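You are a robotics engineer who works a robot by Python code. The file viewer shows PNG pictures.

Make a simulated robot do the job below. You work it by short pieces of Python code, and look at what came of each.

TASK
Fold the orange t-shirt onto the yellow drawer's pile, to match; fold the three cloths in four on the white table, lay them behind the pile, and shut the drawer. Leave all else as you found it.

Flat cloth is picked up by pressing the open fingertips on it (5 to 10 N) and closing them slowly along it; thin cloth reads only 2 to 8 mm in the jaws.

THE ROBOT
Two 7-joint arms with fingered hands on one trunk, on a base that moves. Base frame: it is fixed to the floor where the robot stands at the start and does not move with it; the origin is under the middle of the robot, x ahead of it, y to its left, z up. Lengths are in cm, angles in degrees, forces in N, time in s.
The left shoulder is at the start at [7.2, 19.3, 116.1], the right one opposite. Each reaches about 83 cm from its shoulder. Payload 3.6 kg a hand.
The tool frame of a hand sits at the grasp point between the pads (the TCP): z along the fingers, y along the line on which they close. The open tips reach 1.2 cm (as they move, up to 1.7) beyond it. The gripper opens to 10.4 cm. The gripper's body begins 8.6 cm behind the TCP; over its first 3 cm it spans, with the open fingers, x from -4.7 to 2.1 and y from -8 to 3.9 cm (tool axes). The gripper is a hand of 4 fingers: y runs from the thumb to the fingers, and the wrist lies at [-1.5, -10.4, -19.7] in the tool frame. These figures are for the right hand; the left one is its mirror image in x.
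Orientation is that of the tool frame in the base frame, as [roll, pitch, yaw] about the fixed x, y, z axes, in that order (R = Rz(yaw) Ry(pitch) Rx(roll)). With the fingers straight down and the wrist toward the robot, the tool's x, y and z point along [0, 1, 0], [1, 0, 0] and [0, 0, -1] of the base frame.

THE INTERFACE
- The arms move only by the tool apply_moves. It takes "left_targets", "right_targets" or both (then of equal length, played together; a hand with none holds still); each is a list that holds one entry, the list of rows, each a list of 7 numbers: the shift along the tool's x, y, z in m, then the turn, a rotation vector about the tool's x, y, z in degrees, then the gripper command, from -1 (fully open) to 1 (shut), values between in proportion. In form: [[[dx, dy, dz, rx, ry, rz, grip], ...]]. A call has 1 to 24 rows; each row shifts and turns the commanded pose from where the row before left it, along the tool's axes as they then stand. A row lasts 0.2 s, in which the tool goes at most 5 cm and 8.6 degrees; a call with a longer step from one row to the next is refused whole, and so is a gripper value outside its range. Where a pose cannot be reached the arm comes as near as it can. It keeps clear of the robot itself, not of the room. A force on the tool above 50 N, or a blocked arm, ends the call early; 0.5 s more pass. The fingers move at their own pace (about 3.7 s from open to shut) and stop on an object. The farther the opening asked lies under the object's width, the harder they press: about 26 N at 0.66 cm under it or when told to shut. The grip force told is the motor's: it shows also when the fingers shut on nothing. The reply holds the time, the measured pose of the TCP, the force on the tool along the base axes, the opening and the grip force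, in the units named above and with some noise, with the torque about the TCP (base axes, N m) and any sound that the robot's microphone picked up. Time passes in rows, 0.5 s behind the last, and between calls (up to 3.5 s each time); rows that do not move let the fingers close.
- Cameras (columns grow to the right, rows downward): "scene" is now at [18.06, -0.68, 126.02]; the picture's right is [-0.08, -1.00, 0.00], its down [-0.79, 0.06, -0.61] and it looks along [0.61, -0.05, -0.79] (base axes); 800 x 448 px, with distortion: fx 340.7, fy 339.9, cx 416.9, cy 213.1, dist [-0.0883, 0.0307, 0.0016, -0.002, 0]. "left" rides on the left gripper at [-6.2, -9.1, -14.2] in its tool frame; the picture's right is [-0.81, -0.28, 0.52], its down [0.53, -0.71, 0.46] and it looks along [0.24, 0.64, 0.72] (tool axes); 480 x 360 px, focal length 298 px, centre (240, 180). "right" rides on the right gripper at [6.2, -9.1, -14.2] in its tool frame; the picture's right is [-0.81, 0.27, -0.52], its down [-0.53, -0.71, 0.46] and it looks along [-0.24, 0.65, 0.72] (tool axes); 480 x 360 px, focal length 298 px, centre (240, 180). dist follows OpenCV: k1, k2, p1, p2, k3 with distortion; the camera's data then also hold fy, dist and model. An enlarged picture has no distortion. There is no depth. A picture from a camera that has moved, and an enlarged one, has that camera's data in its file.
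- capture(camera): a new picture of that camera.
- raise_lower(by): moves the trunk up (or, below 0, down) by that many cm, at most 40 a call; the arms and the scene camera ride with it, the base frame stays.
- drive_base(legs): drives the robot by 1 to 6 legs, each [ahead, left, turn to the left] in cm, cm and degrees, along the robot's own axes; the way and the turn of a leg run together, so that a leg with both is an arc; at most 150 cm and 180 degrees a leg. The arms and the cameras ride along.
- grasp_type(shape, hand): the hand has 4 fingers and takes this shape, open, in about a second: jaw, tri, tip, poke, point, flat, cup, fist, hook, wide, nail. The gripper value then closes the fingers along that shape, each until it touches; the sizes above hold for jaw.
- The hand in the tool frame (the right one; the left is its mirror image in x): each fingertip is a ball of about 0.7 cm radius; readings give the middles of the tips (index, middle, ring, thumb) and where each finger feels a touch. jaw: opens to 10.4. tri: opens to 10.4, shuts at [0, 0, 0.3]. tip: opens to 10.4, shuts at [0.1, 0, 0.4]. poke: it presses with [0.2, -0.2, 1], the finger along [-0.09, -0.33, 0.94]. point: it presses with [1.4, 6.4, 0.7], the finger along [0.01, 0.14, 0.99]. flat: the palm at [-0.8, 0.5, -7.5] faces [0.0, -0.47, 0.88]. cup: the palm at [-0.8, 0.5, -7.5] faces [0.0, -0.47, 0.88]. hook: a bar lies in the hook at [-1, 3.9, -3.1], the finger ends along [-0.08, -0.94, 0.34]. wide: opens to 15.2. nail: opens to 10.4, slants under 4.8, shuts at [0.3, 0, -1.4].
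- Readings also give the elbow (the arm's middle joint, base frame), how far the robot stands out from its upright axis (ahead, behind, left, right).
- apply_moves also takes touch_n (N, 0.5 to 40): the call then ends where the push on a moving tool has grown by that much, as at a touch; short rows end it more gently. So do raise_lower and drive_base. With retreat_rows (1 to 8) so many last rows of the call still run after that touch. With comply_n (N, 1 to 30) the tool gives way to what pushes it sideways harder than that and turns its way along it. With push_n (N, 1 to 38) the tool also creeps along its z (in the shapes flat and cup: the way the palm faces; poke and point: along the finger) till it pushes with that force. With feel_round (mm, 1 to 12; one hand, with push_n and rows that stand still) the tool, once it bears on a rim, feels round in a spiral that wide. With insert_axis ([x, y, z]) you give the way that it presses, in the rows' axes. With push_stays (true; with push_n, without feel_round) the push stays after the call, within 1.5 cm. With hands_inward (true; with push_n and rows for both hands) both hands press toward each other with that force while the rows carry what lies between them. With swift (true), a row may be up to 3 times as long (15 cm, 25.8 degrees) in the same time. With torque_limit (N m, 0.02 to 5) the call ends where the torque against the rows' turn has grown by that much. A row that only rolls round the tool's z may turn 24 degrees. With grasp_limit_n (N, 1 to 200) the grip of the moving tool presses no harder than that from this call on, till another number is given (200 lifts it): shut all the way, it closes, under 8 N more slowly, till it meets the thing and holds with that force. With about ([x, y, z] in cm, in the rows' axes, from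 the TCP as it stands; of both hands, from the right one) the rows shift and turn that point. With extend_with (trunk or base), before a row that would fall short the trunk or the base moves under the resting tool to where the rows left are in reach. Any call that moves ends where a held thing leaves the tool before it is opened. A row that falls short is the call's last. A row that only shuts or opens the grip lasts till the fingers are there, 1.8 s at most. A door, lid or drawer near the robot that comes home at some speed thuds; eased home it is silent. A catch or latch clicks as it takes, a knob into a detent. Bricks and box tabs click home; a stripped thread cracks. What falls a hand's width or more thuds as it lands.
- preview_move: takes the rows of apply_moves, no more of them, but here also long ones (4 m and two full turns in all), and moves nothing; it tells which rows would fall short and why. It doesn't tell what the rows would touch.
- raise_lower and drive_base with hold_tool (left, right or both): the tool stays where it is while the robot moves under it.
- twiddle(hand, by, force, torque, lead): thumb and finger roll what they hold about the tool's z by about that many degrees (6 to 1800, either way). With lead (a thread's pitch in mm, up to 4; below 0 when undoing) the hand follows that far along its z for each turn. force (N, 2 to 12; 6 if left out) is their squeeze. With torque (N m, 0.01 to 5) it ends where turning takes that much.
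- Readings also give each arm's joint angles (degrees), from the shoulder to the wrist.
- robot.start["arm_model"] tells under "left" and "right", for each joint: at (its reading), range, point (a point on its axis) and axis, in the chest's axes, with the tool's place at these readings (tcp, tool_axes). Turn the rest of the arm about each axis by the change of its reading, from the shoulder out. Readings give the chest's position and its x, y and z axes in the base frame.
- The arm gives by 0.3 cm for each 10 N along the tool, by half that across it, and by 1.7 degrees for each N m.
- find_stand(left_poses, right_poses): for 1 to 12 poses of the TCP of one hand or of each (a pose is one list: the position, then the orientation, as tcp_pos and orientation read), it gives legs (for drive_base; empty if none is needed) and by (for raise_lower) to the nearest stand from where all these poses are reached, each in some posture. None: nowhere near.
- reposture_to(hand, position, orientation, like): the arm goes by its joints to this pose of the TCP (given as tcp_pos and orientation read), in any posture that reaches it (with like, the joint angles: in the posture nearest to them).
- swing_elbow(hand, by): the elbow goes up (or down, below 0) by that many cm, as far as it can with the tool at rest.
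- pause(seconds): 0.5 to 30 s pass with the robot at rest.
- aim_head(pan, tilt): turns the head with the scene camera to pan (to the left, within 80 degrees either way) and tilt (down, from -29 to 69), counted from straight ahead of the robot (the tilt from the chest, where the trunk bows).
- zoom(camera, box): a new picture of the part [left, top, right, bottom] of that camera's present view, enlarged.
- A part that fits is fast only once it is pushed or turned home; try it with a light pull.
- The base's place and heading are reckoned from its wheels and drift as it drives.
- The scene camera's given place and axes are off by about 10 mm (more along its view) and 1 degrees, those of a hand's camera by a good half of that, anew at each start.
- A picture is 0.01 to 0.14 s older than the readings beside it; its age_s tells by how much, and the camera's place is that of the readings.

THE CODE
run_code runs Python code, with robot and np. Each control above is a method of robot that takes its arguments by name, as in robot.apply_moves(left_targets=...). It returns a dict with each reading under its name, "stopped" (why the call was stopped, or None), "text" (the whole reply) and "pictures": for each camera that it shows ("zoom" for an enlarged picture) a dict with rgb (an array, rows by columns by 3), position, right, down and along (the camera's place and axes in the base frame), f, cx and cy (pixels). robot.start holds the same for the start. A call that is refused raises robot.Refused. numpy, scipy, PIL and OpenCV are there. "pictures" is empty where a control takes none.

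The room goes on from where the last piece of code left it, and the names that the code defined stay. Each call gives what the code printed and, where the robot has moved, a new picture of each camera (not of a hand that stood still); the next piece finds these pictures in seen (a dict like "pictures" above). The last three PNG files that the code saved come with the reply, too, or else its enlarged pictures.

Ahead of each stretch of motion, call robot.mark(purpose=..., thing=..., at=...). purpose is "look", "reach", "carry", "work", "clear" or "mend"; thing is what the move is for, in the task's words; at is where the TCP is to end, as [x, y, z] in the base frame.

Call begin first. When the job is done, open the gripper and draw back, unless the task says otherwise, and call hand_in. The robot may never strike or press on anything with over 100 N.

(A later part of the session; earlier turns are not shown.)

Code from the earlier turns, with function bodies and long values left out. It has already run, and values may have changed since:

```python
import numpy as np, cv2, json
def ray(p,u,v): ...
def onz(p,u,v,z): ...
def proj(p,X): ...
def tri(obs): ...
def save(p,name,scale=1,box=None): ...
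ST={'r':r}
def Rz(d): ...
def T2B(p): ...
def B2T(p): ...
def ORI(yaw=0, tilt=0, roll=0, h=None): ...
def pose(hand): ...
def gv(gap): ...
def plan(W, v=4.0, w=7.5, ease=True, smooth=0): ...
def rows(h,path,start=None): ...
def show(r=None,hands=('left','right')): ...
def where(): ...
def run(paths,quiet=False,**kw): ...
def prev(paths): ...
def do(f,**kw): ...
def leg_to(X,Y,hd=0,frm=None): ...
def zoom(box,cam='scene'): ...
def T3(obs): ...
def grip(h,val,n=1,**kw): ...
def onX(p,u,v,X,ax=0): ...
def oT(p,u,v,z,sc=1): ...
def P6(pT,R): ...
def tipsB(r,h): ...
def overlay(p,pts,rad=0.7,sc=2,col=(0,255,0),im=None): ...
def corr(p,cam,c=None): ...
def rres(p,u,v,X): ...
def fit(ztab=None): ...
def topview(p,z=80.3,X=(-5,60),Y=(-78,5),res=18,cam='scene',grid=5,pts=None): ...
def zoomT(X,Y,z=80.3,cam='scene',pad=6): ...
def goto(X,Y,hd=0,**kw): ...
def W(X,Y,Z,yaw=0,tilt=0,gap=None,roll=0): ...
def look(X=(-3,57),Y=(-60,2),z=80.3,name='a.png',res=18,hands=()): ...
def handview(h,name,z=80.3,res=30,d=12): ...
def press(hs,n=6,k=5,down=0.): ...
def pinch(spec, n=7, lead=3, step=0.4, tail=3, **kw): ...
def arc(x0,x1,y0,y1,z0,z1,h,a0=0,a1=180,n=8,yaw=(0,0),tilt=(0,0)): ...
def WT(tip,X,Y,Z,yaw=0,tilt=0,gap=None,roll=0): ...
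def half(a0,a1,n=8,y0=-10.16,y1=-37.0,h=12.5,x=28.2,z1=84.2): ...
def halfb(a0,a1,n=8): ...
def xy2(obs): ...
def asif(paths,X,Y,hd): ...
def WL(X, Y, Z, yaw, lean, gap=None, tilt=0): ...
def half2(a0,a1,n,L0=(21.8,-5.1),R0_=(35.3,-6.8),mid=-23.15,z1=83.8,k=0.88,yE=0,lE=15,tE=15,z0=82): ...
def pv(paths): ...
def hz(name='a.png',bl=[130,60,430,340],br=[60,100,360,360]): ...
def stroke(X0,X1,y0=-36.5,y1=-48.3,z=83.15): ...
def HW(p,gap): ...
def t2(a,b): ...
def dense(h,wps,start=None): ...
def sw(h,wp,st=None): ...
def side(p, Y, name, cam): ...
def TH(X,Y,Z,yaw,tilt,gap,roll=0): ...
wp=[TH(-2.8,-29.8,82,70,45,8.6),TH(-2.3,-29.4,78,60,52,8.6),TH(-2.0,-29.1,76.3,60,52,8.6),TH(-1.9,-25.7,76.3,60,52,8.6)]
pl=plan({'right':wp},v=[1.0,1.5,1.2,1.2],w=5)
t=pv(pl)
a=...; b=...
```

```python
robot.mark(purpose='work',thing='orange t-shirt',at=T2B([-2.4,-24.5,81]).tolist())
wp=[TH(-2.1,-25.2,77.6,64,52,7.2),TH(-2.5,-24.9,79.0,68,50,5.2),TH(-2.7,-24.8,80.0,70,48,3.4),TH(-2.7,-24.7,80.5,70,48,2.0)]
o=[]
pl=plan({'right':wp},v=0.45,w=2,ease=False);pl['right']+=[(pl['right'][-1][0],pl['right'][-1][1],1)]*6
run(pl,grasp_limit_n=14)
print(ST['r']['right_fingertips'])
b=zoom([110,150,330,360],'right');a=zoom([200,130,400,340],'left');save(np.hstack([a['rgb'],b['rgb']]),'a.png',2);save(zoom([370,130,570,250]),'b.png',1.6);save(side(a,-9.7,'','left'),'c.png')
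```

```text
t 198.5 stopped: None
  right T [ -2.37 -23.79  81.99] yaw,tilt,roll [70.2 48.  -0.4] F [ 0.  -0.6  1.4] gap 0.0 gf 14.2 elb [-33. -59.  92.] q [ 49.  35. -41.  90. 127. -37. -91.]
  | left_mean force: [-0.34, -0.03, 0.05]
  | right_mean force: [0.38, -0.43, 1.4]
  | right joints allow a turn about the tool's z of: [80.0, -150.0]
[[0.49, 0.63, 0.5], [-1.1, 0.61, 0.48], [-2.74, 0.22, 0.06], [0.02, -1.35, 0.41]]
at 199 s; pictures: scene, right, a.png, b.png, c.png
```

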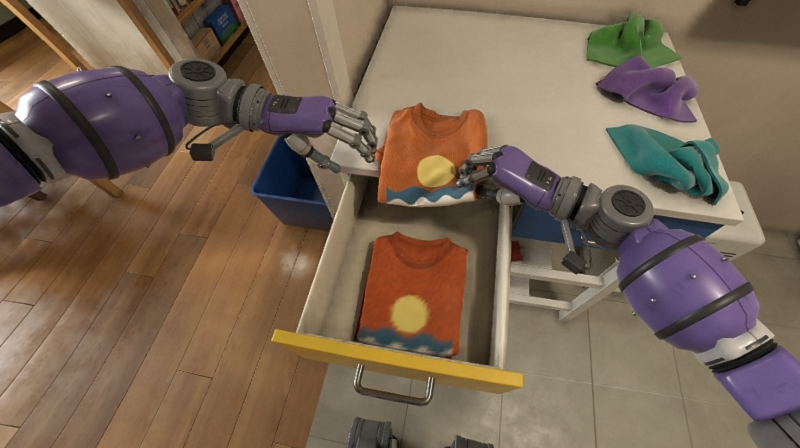

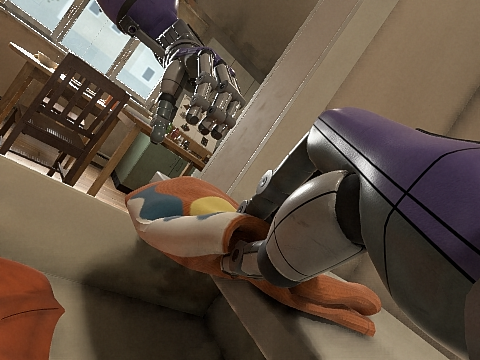

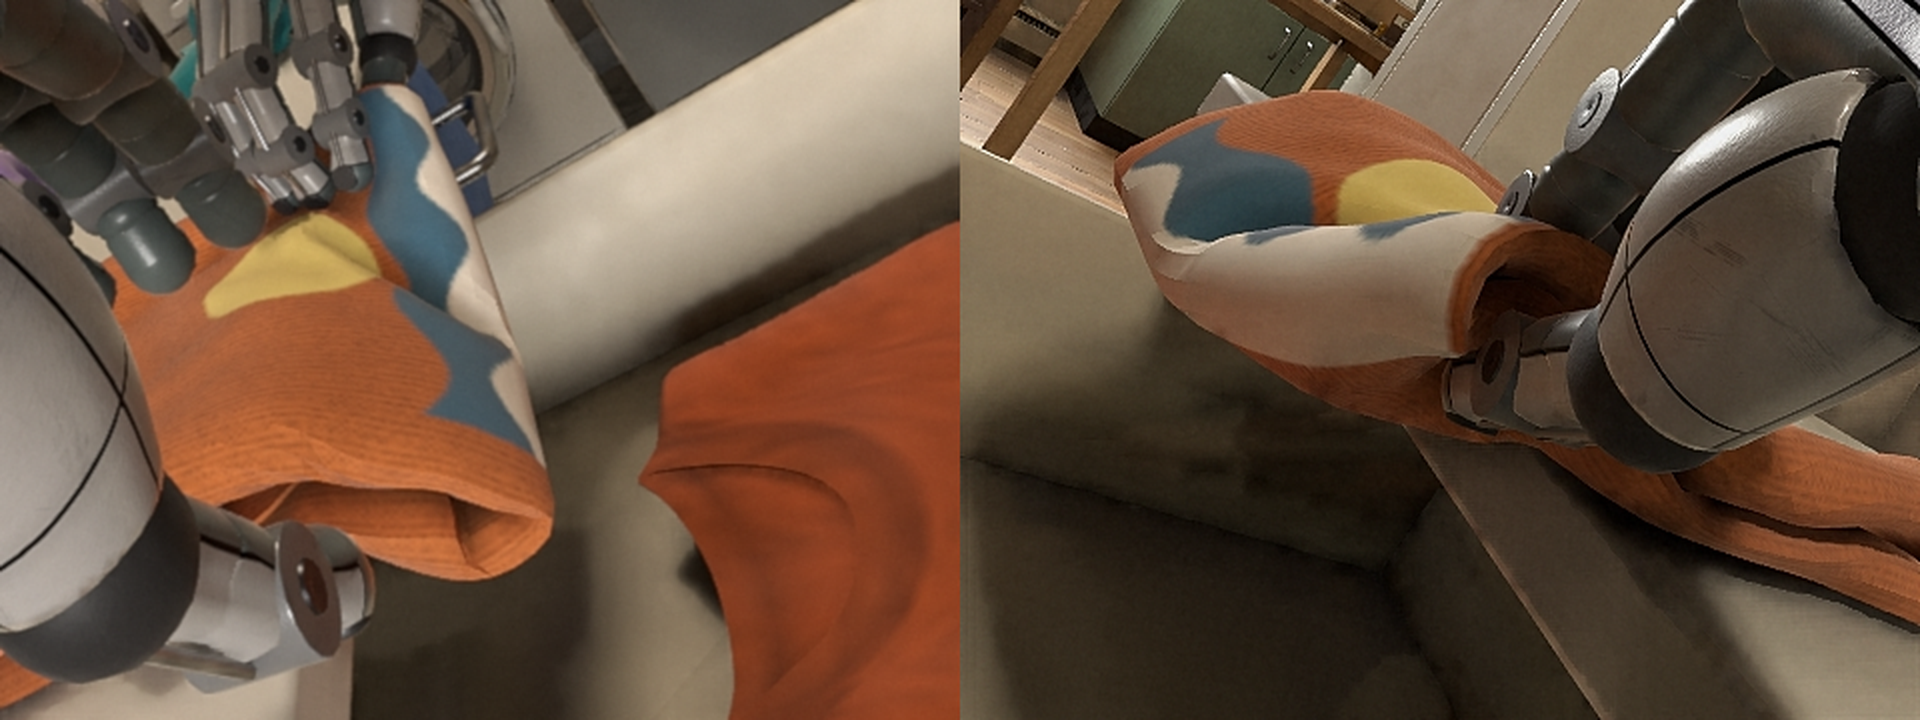

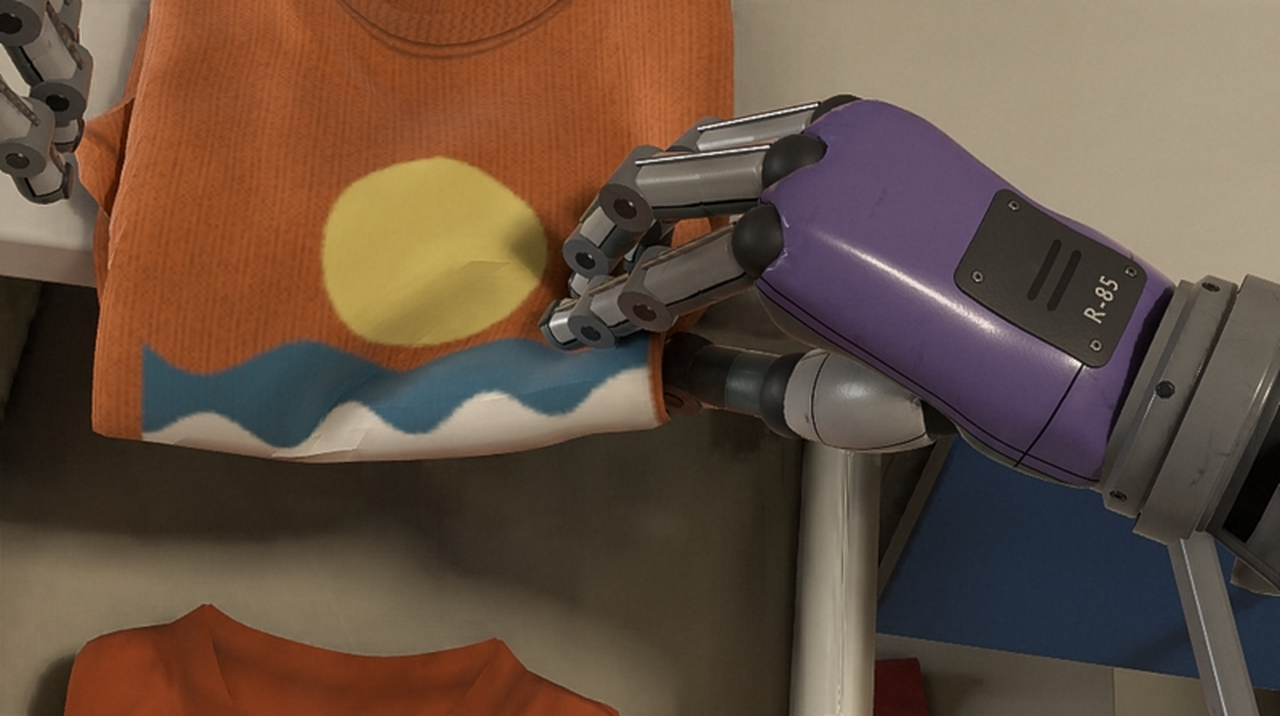

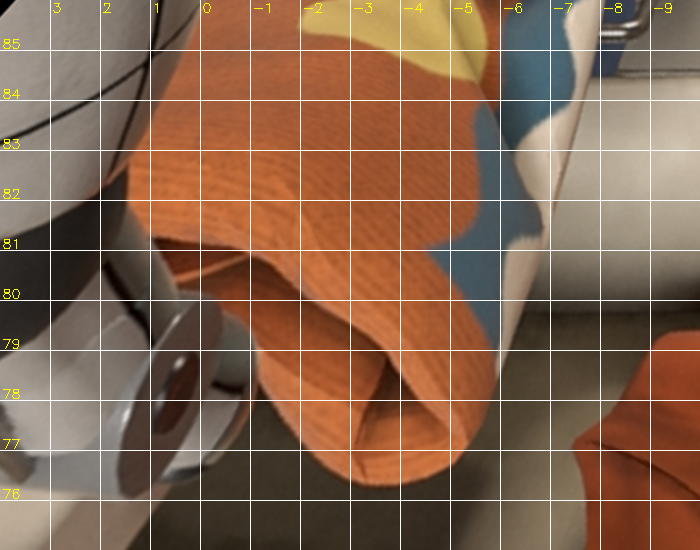

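```python
robot.mark(purpose='reach',thing='orange t-shirt',at=T2B([-2.5,-13,82]).tolist())
wp=[TH(-3.0,-6.0,81,-70,44,9.6),TH(-2.4,-7.5,77.3,-60,52,9.6),TH(-2.1,-7.9,75.3,-60,52,9.6),TH(-1.9,-11.4,75.3,-60,52,9.6)]
pl=plan({'left':wp},v=[1.0,1.5,1.2,1.2],w=5)
t=pv(pl);print(t)
if 'short' not in t:
    run(pl,touch_n=4,grasp_limit_n=14)
    b=zoom([80,130,300,340],'right');a=zoom([170,150,390,360],'left');save(np.hstack([a['rgb'],b['rgb']]),'a.png',2);save(zoom([320,130,520,250]),'b.png',1.6)
```

```text
every row is in reach
t 204.3 stopped: None
  left T [ -0.35 -14.17  79.78] yaw,tilt,roll [-60.2  51.8   0. ] F [-0.4  0.3  0.1] gap 9.6 gf 0.0 elb [-37.  14.  91.] q [  42.   36.  -30.   84.  139.  -41. -105.]
  | left joints allow a turn about the tool's z of: [130.0, -80.0]
at 204 s; pictures: scene, left, a.png, b.png
```

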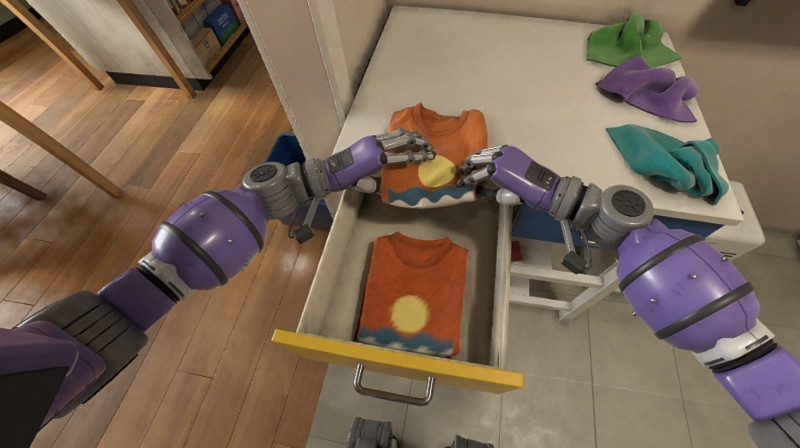

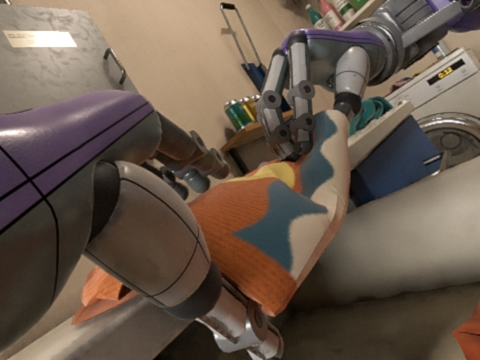

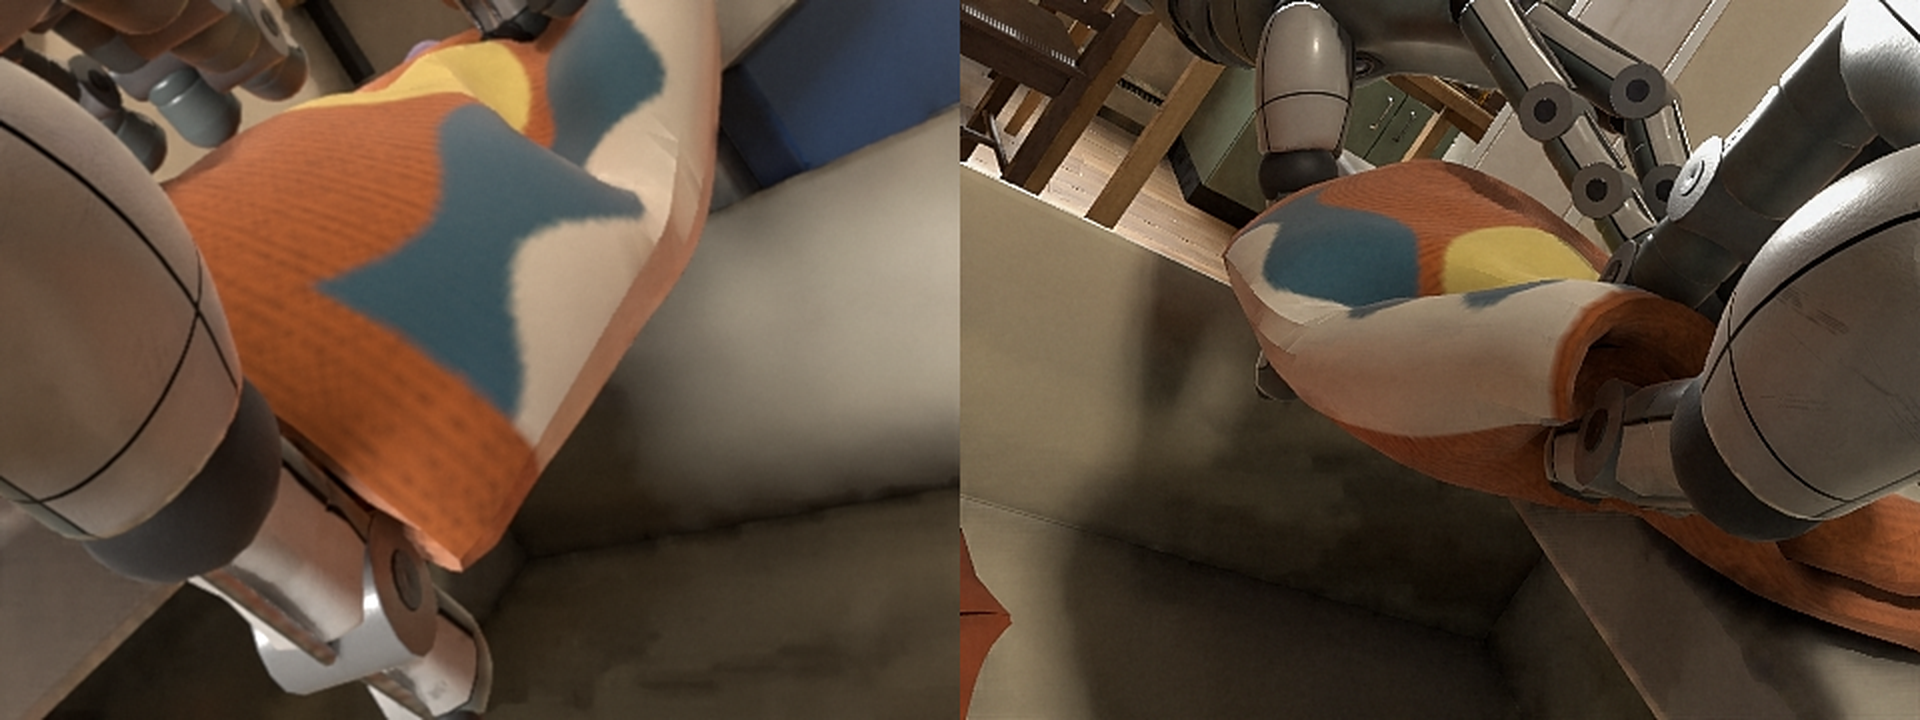

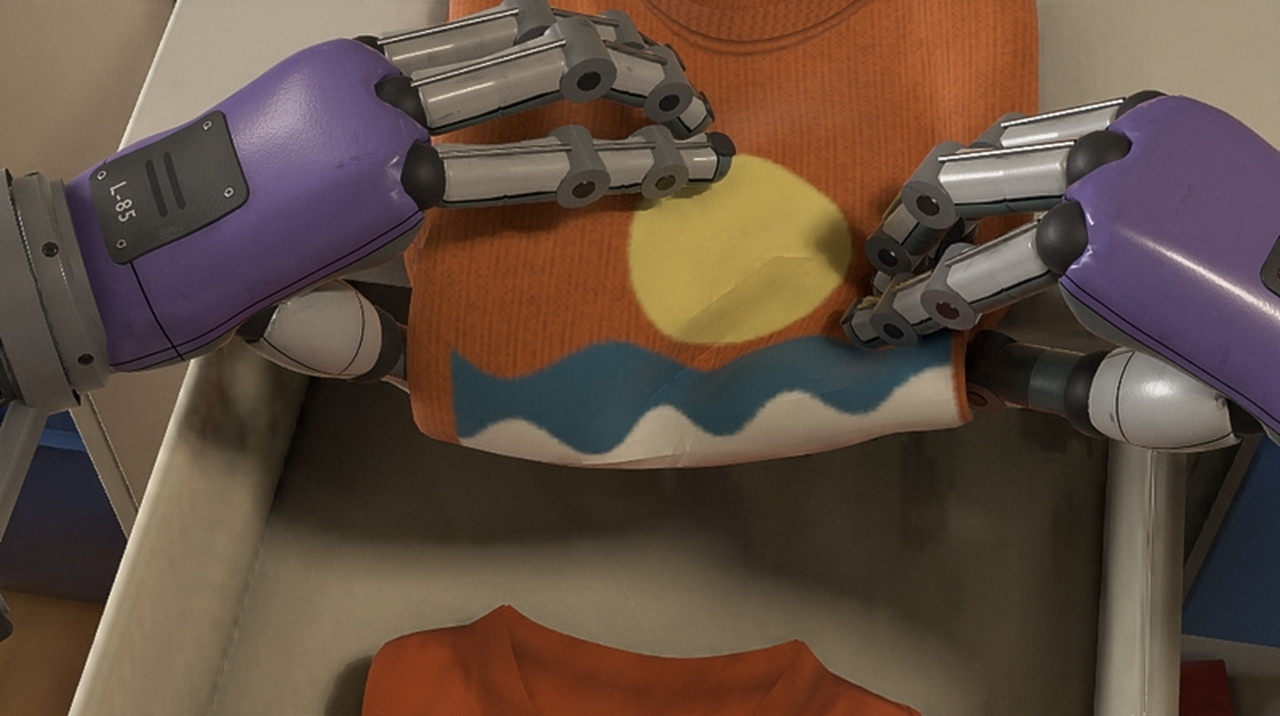

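```python
wp=[TH(-2.3,-11.6,77.2,-63,52,7.6),TH(-2.9,-11.7,78.9,-68,50,5.2),TH(-3.3,-11.7,80.0,-70,48,3.4),TH(-3.4,-11.7,80.5,-70,48,2.0)]
pl=plan({'left':wp},v=0.45,w=2,ease=False);pl['left']+=[(pl['left'][-1][0],pl['left'][-1][1],1)]*6
run(pl,grasp_limit_n=14)
print(ST['r']['left_fingertips'])
b=zoom([80,130,300,340],'right');a=zoom([170,150,390,360],'left');save(np.hstack([a['rgb'],b['rgb']]),'a.png',2);Zt=look(X=(-15,25),Y=(-40,2),res=28,z=82,hands=('left','right'),name='b.png')
```

```text
t 208.4 stopped: None
  left T [ -3.03 -12.65  81.95] yaw,tilt,roll [-70.1  48.    0.1] F [-0.1 -0.4  0.5] gap 1.04 gf 14.3 elb [-36.  16.  94.] q [ 45.  44. -33.  87. 137. -49. -98.]
  | left_mean force: [0.15, -0.19, 0.11]
  | right_mean force: [0.43, -0.57, 1.44]
  | left joints allow a turn about the tool's z of: [120.0, -80.0]
[[-0.64, 1.11, 0.44], [1.11, 1.01, 0.43], [2.71, 0.84, 0.11], [-0.04, -0.8, 0.1]]
at 208 s; pictures: scene, left, a.png, b.png
```

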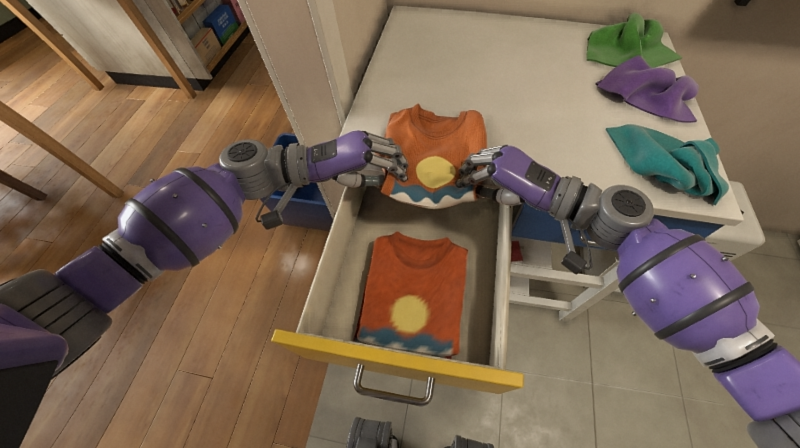

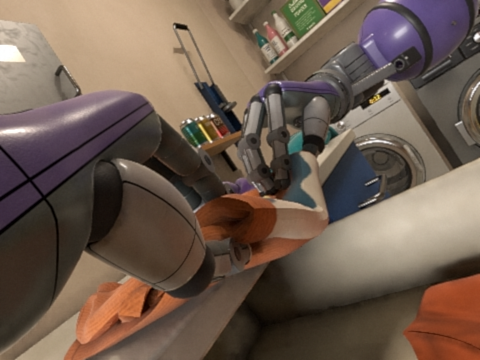

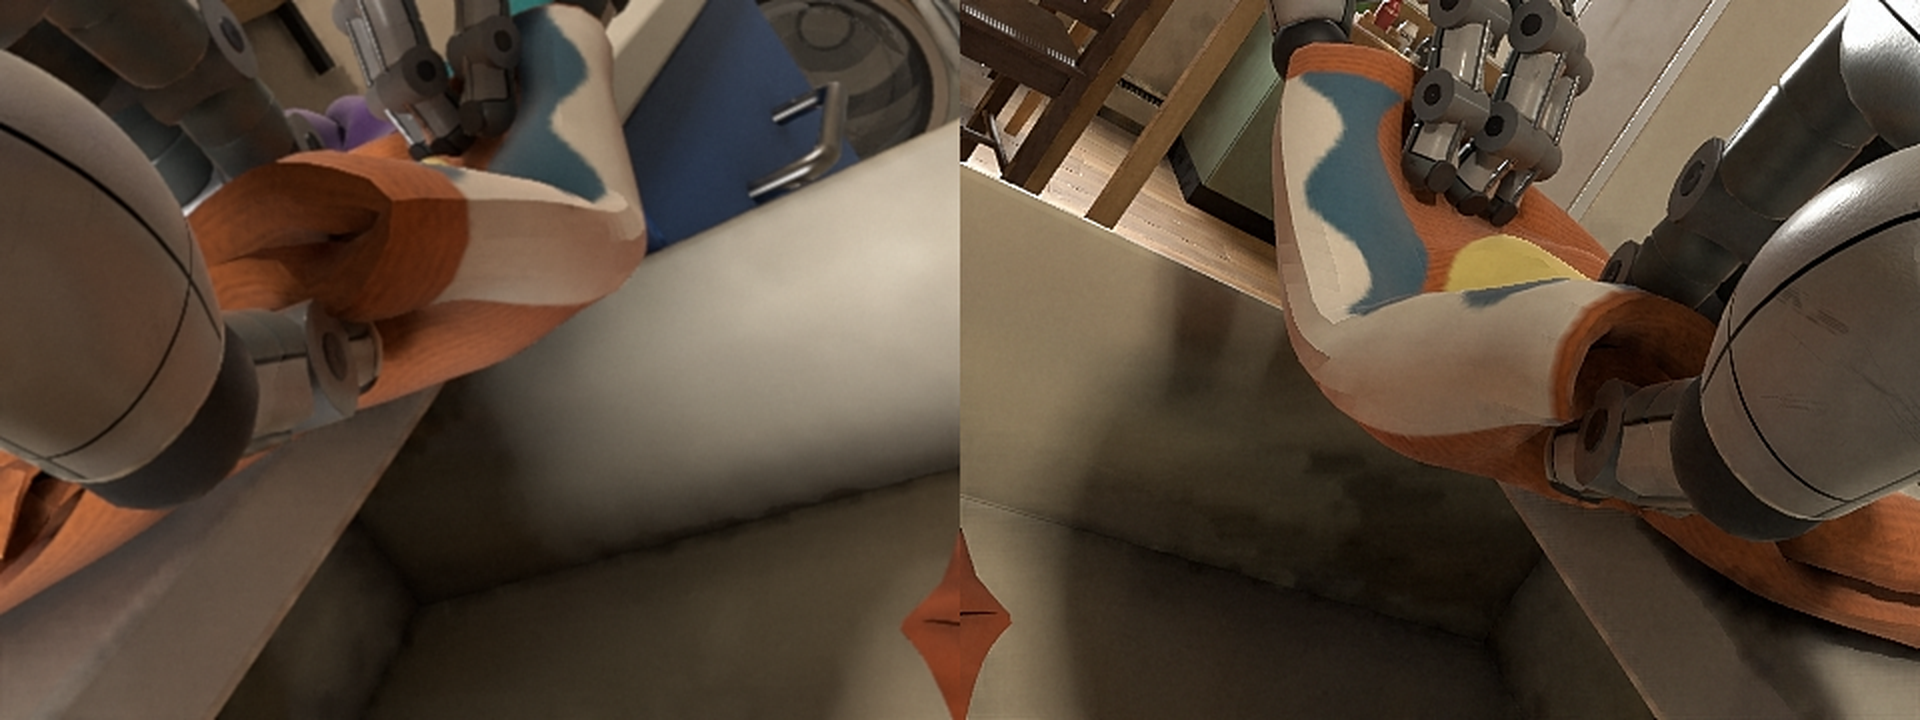

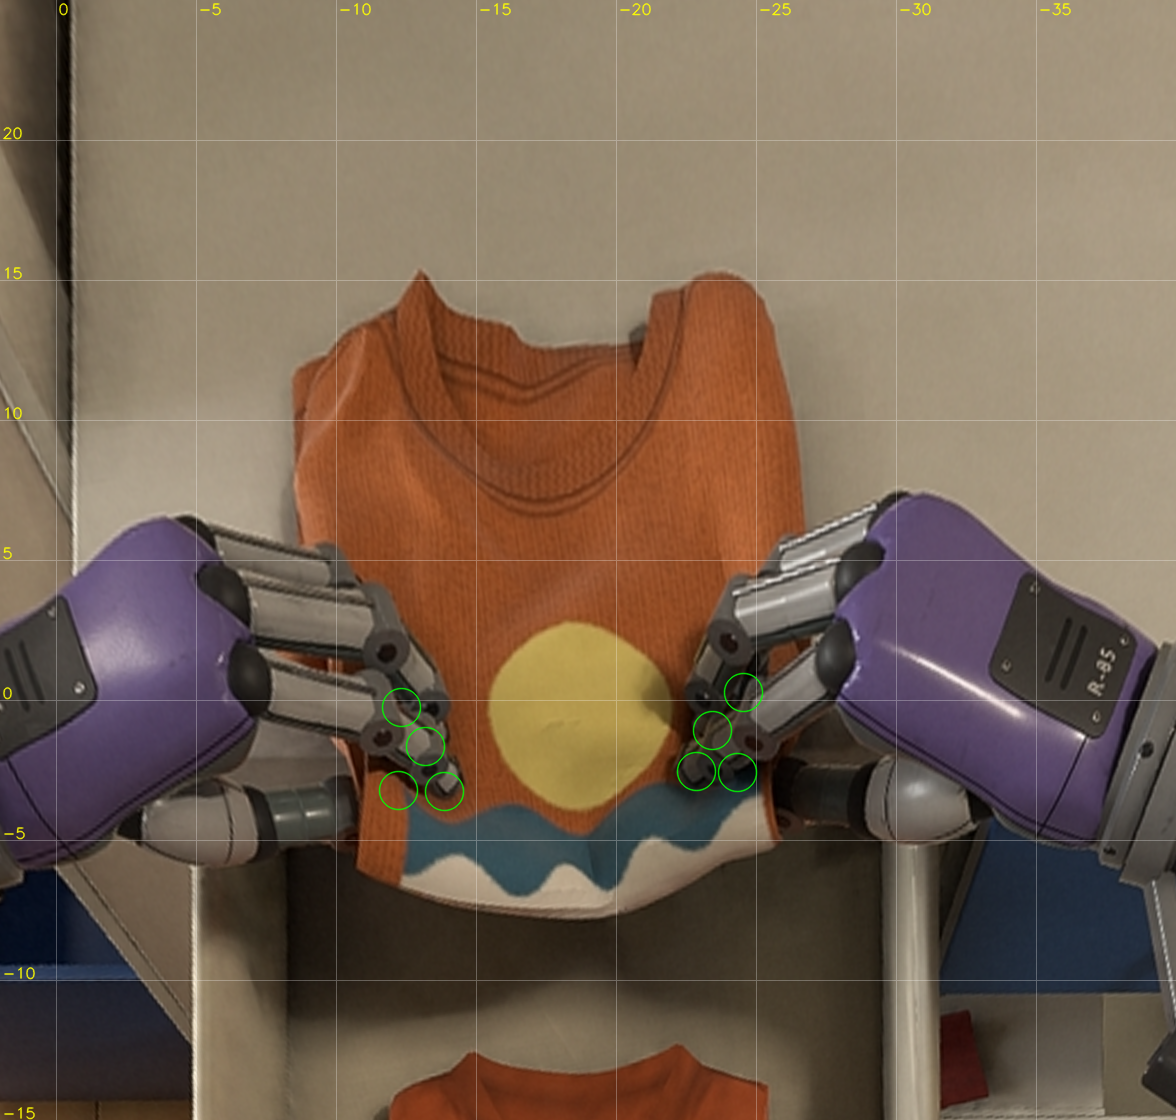

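```python
robot.mark(purpose='carry',thing='orange t-shirt',at=T2B([-21,-24.1,70.5]).tolist())
def both(X,Z,yaw,tilt,half=5.75,yc=-18.3,gap=None,dx=0.2): return W(X-dx,yc+half,Z,-yaw,tilt,gap),W(X+dx,yc-half,Z,yaw,tilt,gap)
def two(L): return {'left':[a for a,b in L],'right':[b for a,b in L]}
pl=plan(two([both(-7.5,81.8,75,36,5.65),both(-11.3,77,78,22),both(-14,72.3,80,16),both(-18,71.6,80,16)]),v=1.3,w=4,smooth=1)
t=pv(pl);print(t)
if 'short' not in t:
    run(pl);save(zoom([310,130,560,400]),'a.png',2);b=zoom([60,100,360,360],'right');a=zoom([130,100,430,360],'left');save(np.hstack([a['rgb'],b['rgb']]),'b.png',2)
```

```text
every row is in reach
t 212.5 stopped: None
  left T [-18.16 -12.6   71.57] yaw,tilt,roll [-80.1  16.3  -0.1] F [ 0.1 -2.5  0. ] gap 0.44 gf 14.3 elb [-38.  22. 100.] q [ 47.  60. -61. 111.  99. -31. -67.]
  right T [-17.82 -24.    71.6 ] yaw,tilt,roll [79.9 16.4  0.1] F [0.1 1.7 0.6] gap 0.0 gf 13.9 elb [-32. -64.  97.] q [ 60.  48. -76. 112.  71. -26. -35.]
  | left joints allow a turn about the tool's z of: [230.0, -10.0]
  | right joints allow a turn about the tool's z of: [100.0, -240.0]
at 214 s; pictures: scene, right, left, a.png, b.png
```

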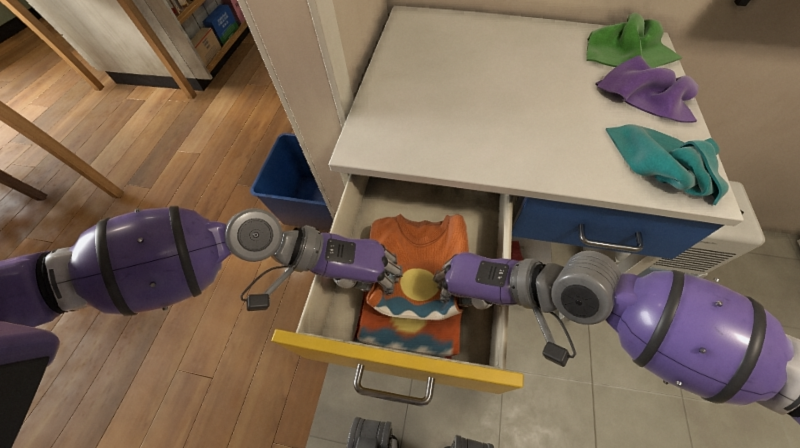

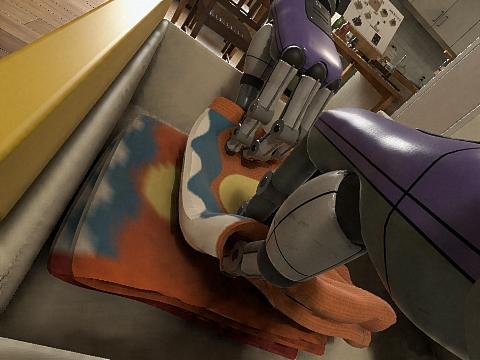

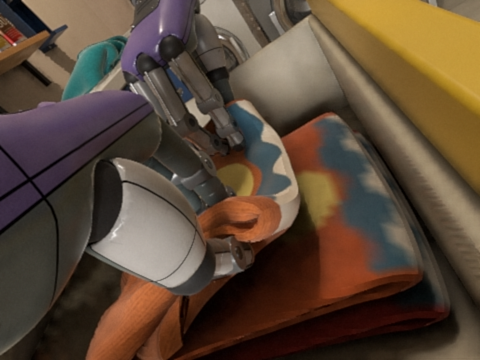

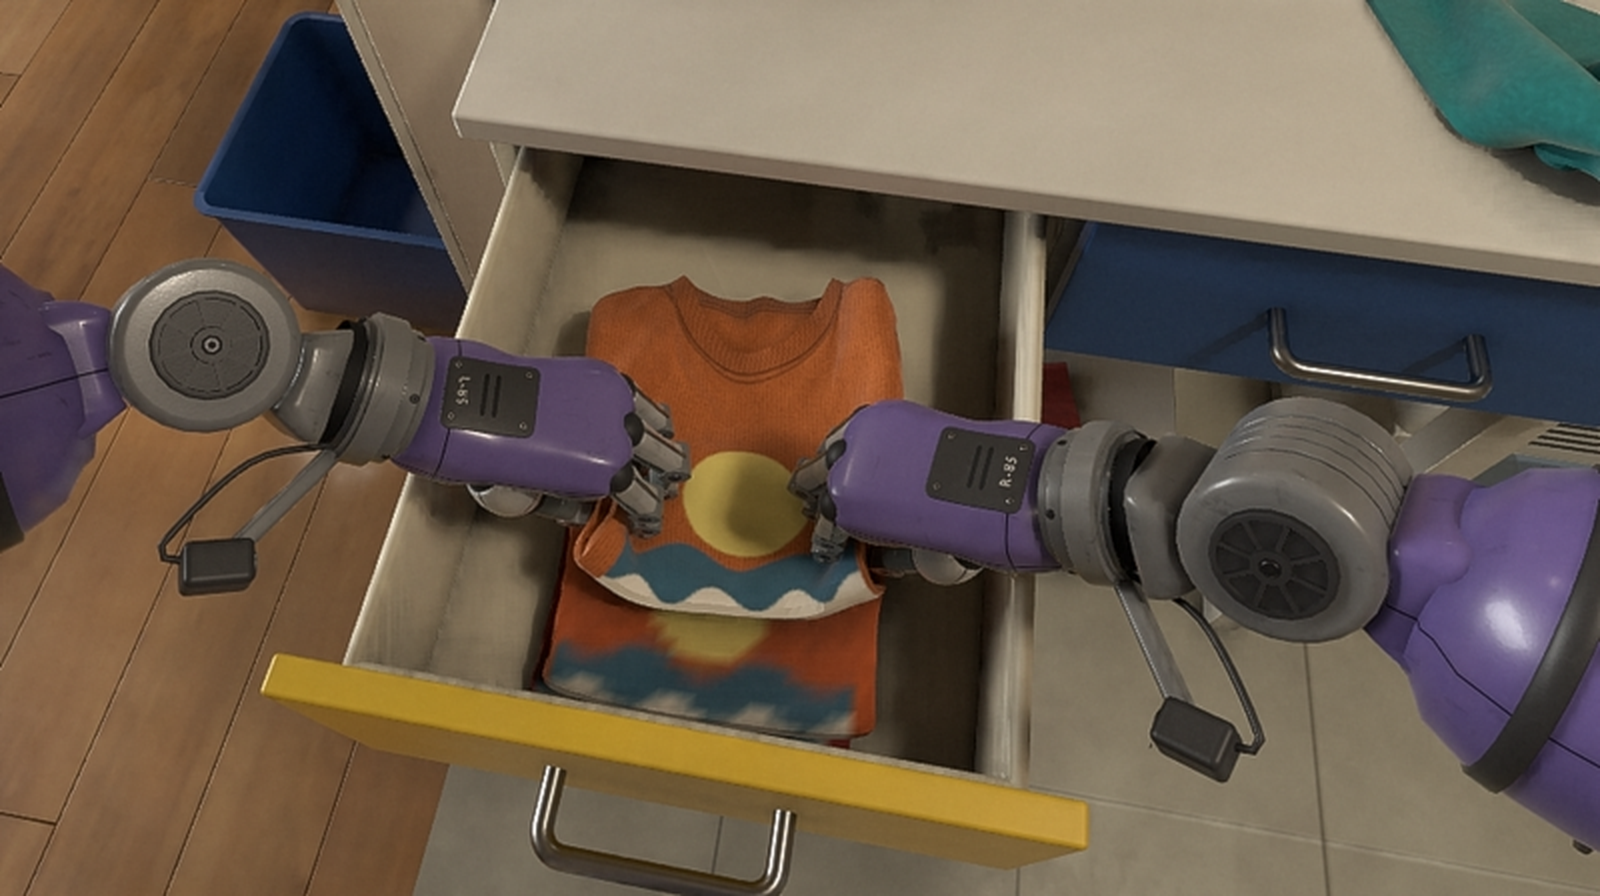

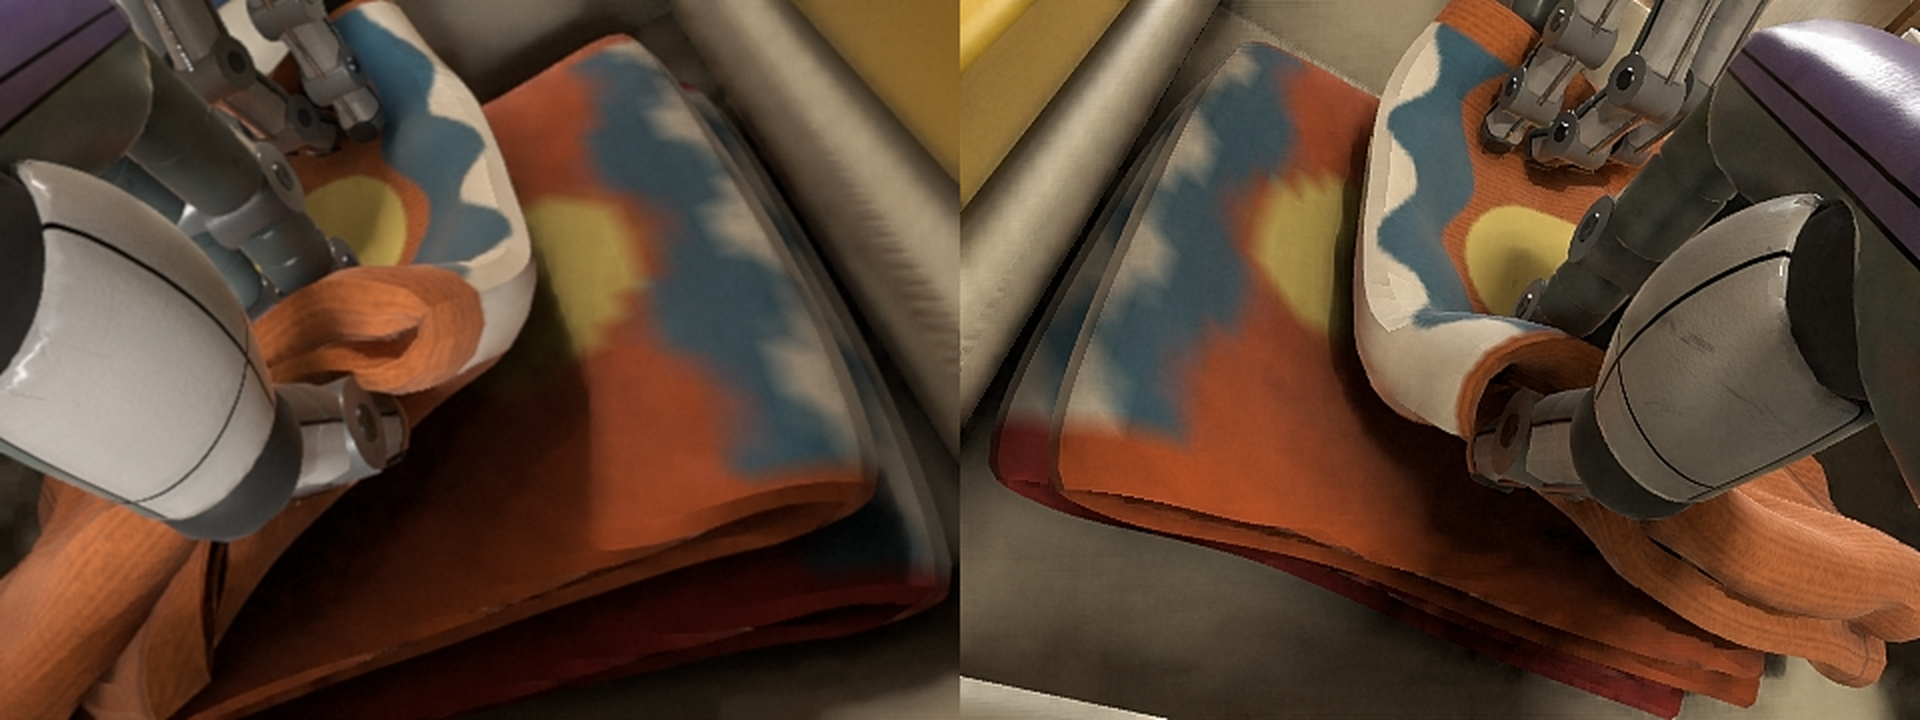

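```python
import inspect
print(pose('left'),pose('right'))
p=robot.capture(camera='scene')
save(p['pictures']['scene'],'s.png',2)
```

```text
(array([ 39.56, -11.49,  71.57]), array([[ 0.59,  0.77,  0.22],
       [ 0.8 , -0.57, -0.17],
       [-0.  ,  0.28, -0.96]])) (array([ 47.67, -19.51,  71.6 ]), array([[-0.83, -0.53, -0.16],
       [-0.55,  0.8 ,  0.23],
       [ 0.  ,  0.28, -0.96]]))
at 217 s; pictures: s.png
```

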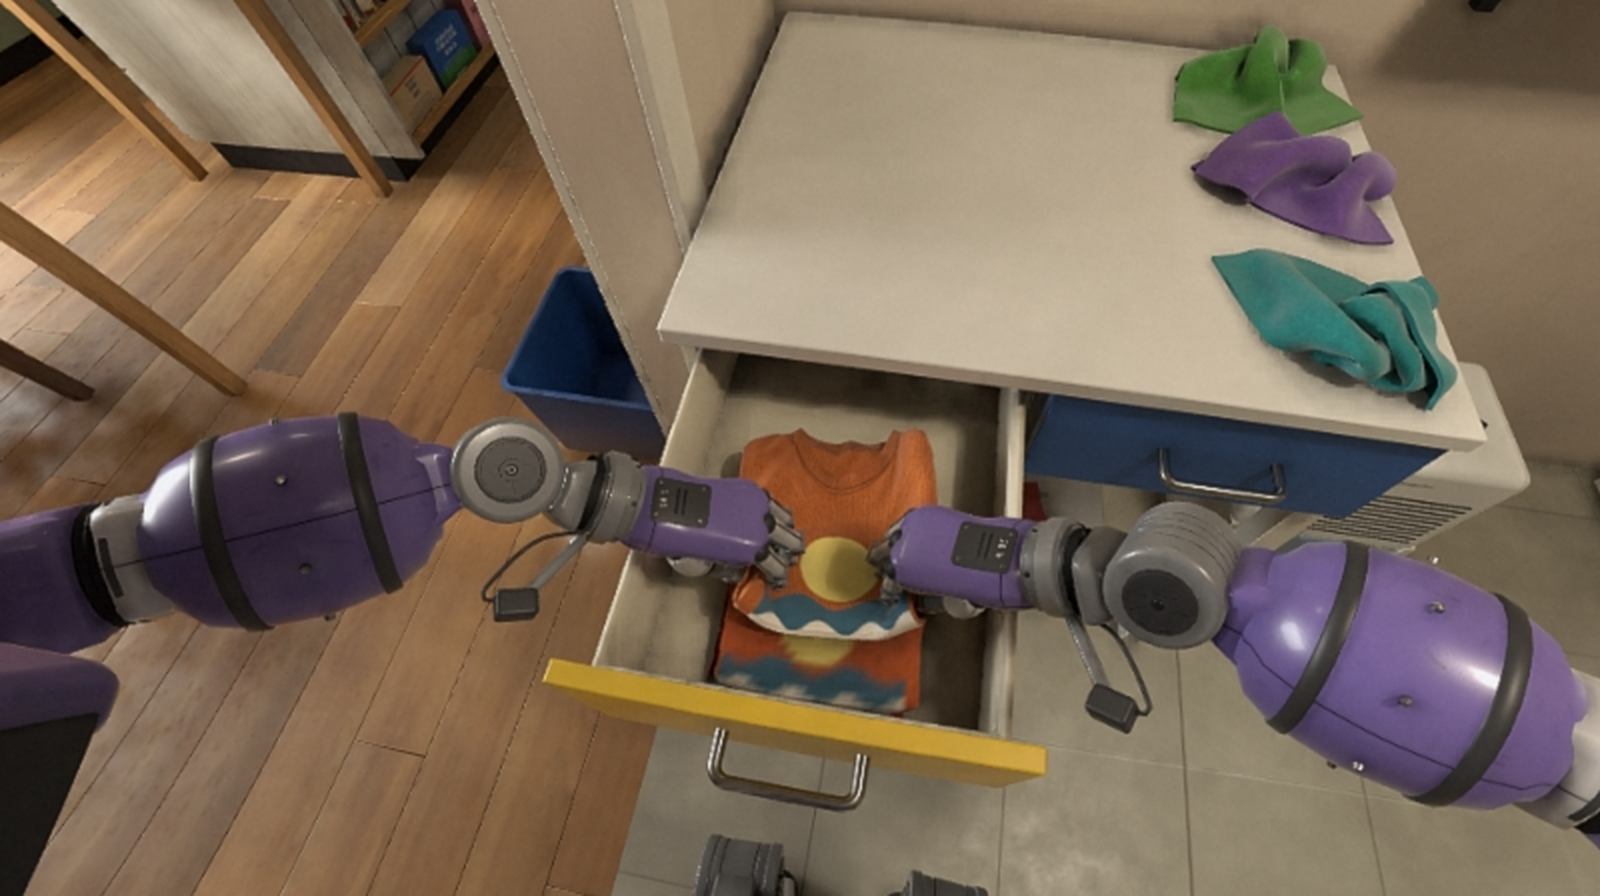

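```python
robot.mark(purpose='carry',thing='orange t-shirt',at=T2B([-21.1,-18.3,70.3]).tolist())
P=plan(two([both(-21.1,70.4,80,15,5.6)]),v=0.8)
r=run(P)
z=zoom([320,180,520,400]);save(z,'a.png',1.5)
hz('b.png')
```

```text
t 219.3 stopped: None
  left T [-21.33 -12.68  70.46] yaw,tilt,roll [-80.1  14.8   0.1] F [ 1.  -1.6  1.4] gap 0.44 gf 14.4 elb [-39.  22. 100.] q [ 44.  62. -63. 114.  92. -27. -62.]
  right T [-20.84 -23.97  70.48] yaw,tilt,roll [80.  15.  -0.1] F [1.2 1.6 2.5] gap 0.0 gf 13.8 elb [-34. -64.  96.] q [ 54.  48. -75. 115.  60. -27. -28.]
  | left joints allow a turn about the tool's z of: [230.0, -10.0]
  | right joints allow a turn about the tool's z of: [80.0, -250.0]
at 220 s; pictures: scene, right, left, a.png, b.png
```

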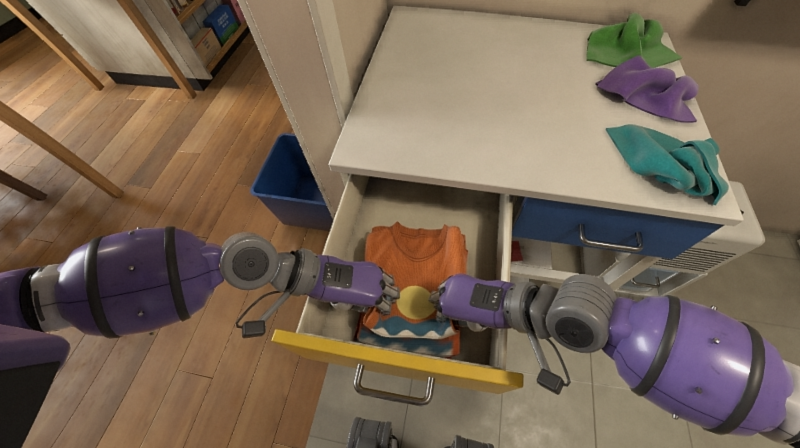

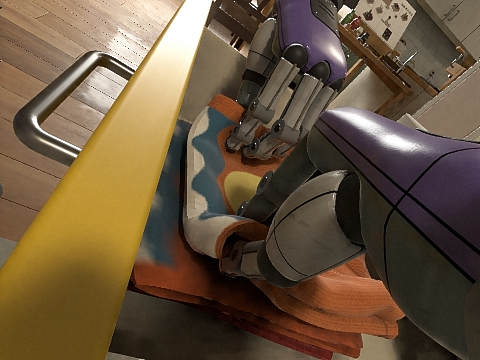

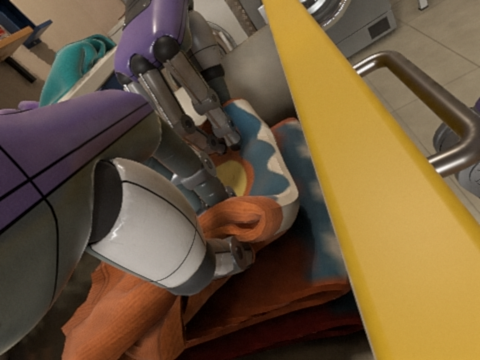

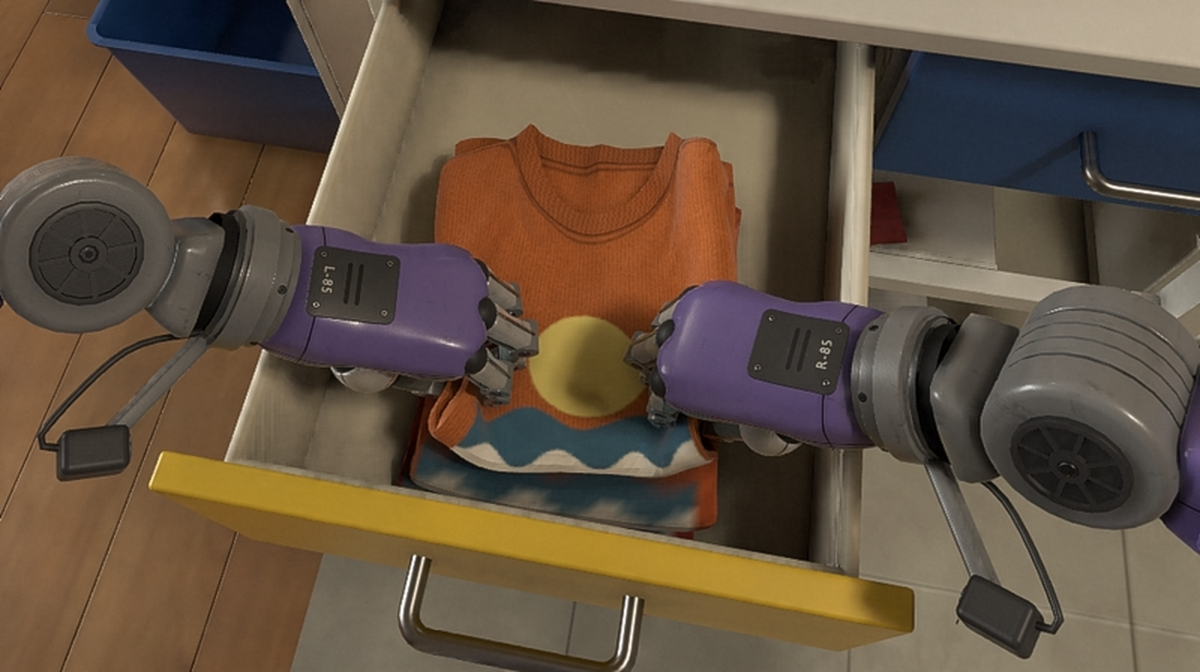

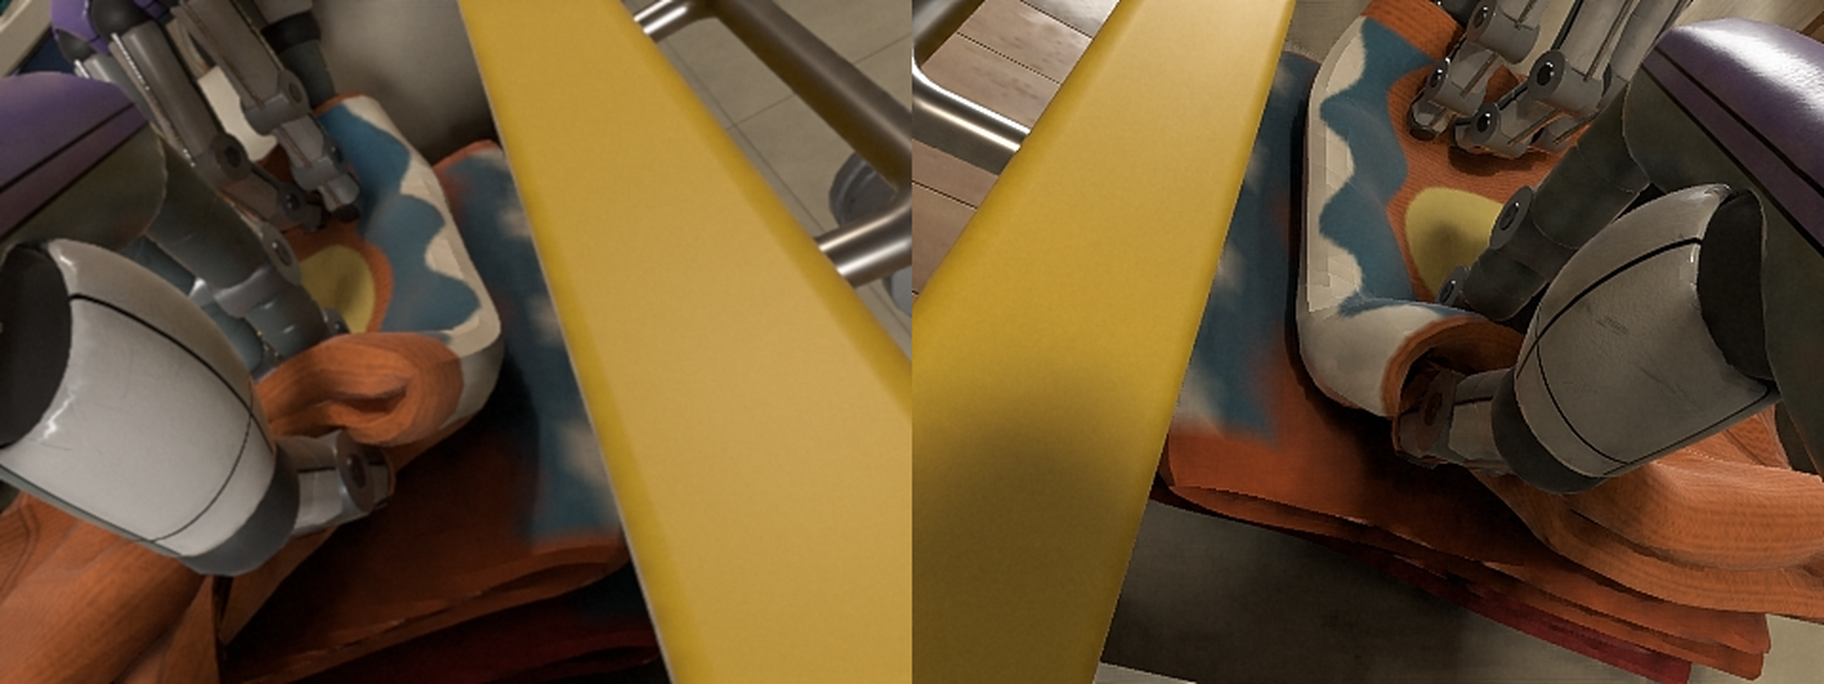

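```python
Z=zoom([320,180,520,400]);q=corr(Z,'scene');print(Z['rgb'].shape)
s=1.5
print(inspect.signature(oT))
for nm,u,v,zz in [('collarL',531,126,69.3),('collarR',674,134,69.3),('shL',457,142,68.5),('shR',715,140,69.5),('fold mid',580,476,71),('pile front',580,518,67.3),('pile FR',716,527,67.3),('pile FL',412,480,67.3),('pile R back',742,210,66.5),('sideR',738,280,69),('sideL',436,220,69)]:
    print(nm,np.round(oT(q,u,v,zz,s),1))
save(topview(Z,69.3,(-32,8),(-36,0),24,grid=2),'a.png')
pl=corr(robot.capture(camera='left')['pictures']['left'],'left');pr=corr(robot.capture(camera='right')['pictures']['right'],'right')
save(np.hstack([pl['rgb'],pr['rgb']]),'b.png',2)
```

```text
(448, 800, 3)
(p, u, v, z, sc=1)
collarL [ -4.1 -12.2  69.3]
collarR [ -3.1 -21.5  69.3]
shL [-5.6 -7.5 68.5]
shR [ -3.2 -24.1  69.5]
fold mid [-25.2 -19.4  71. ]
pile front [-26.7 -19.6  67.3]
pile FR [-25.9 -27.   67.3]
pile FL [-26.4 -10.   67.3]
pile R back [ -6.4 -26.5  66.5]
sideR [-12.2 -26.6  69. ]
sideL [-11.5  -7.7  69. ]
at 220 s; pictures: a.png, b.png
```

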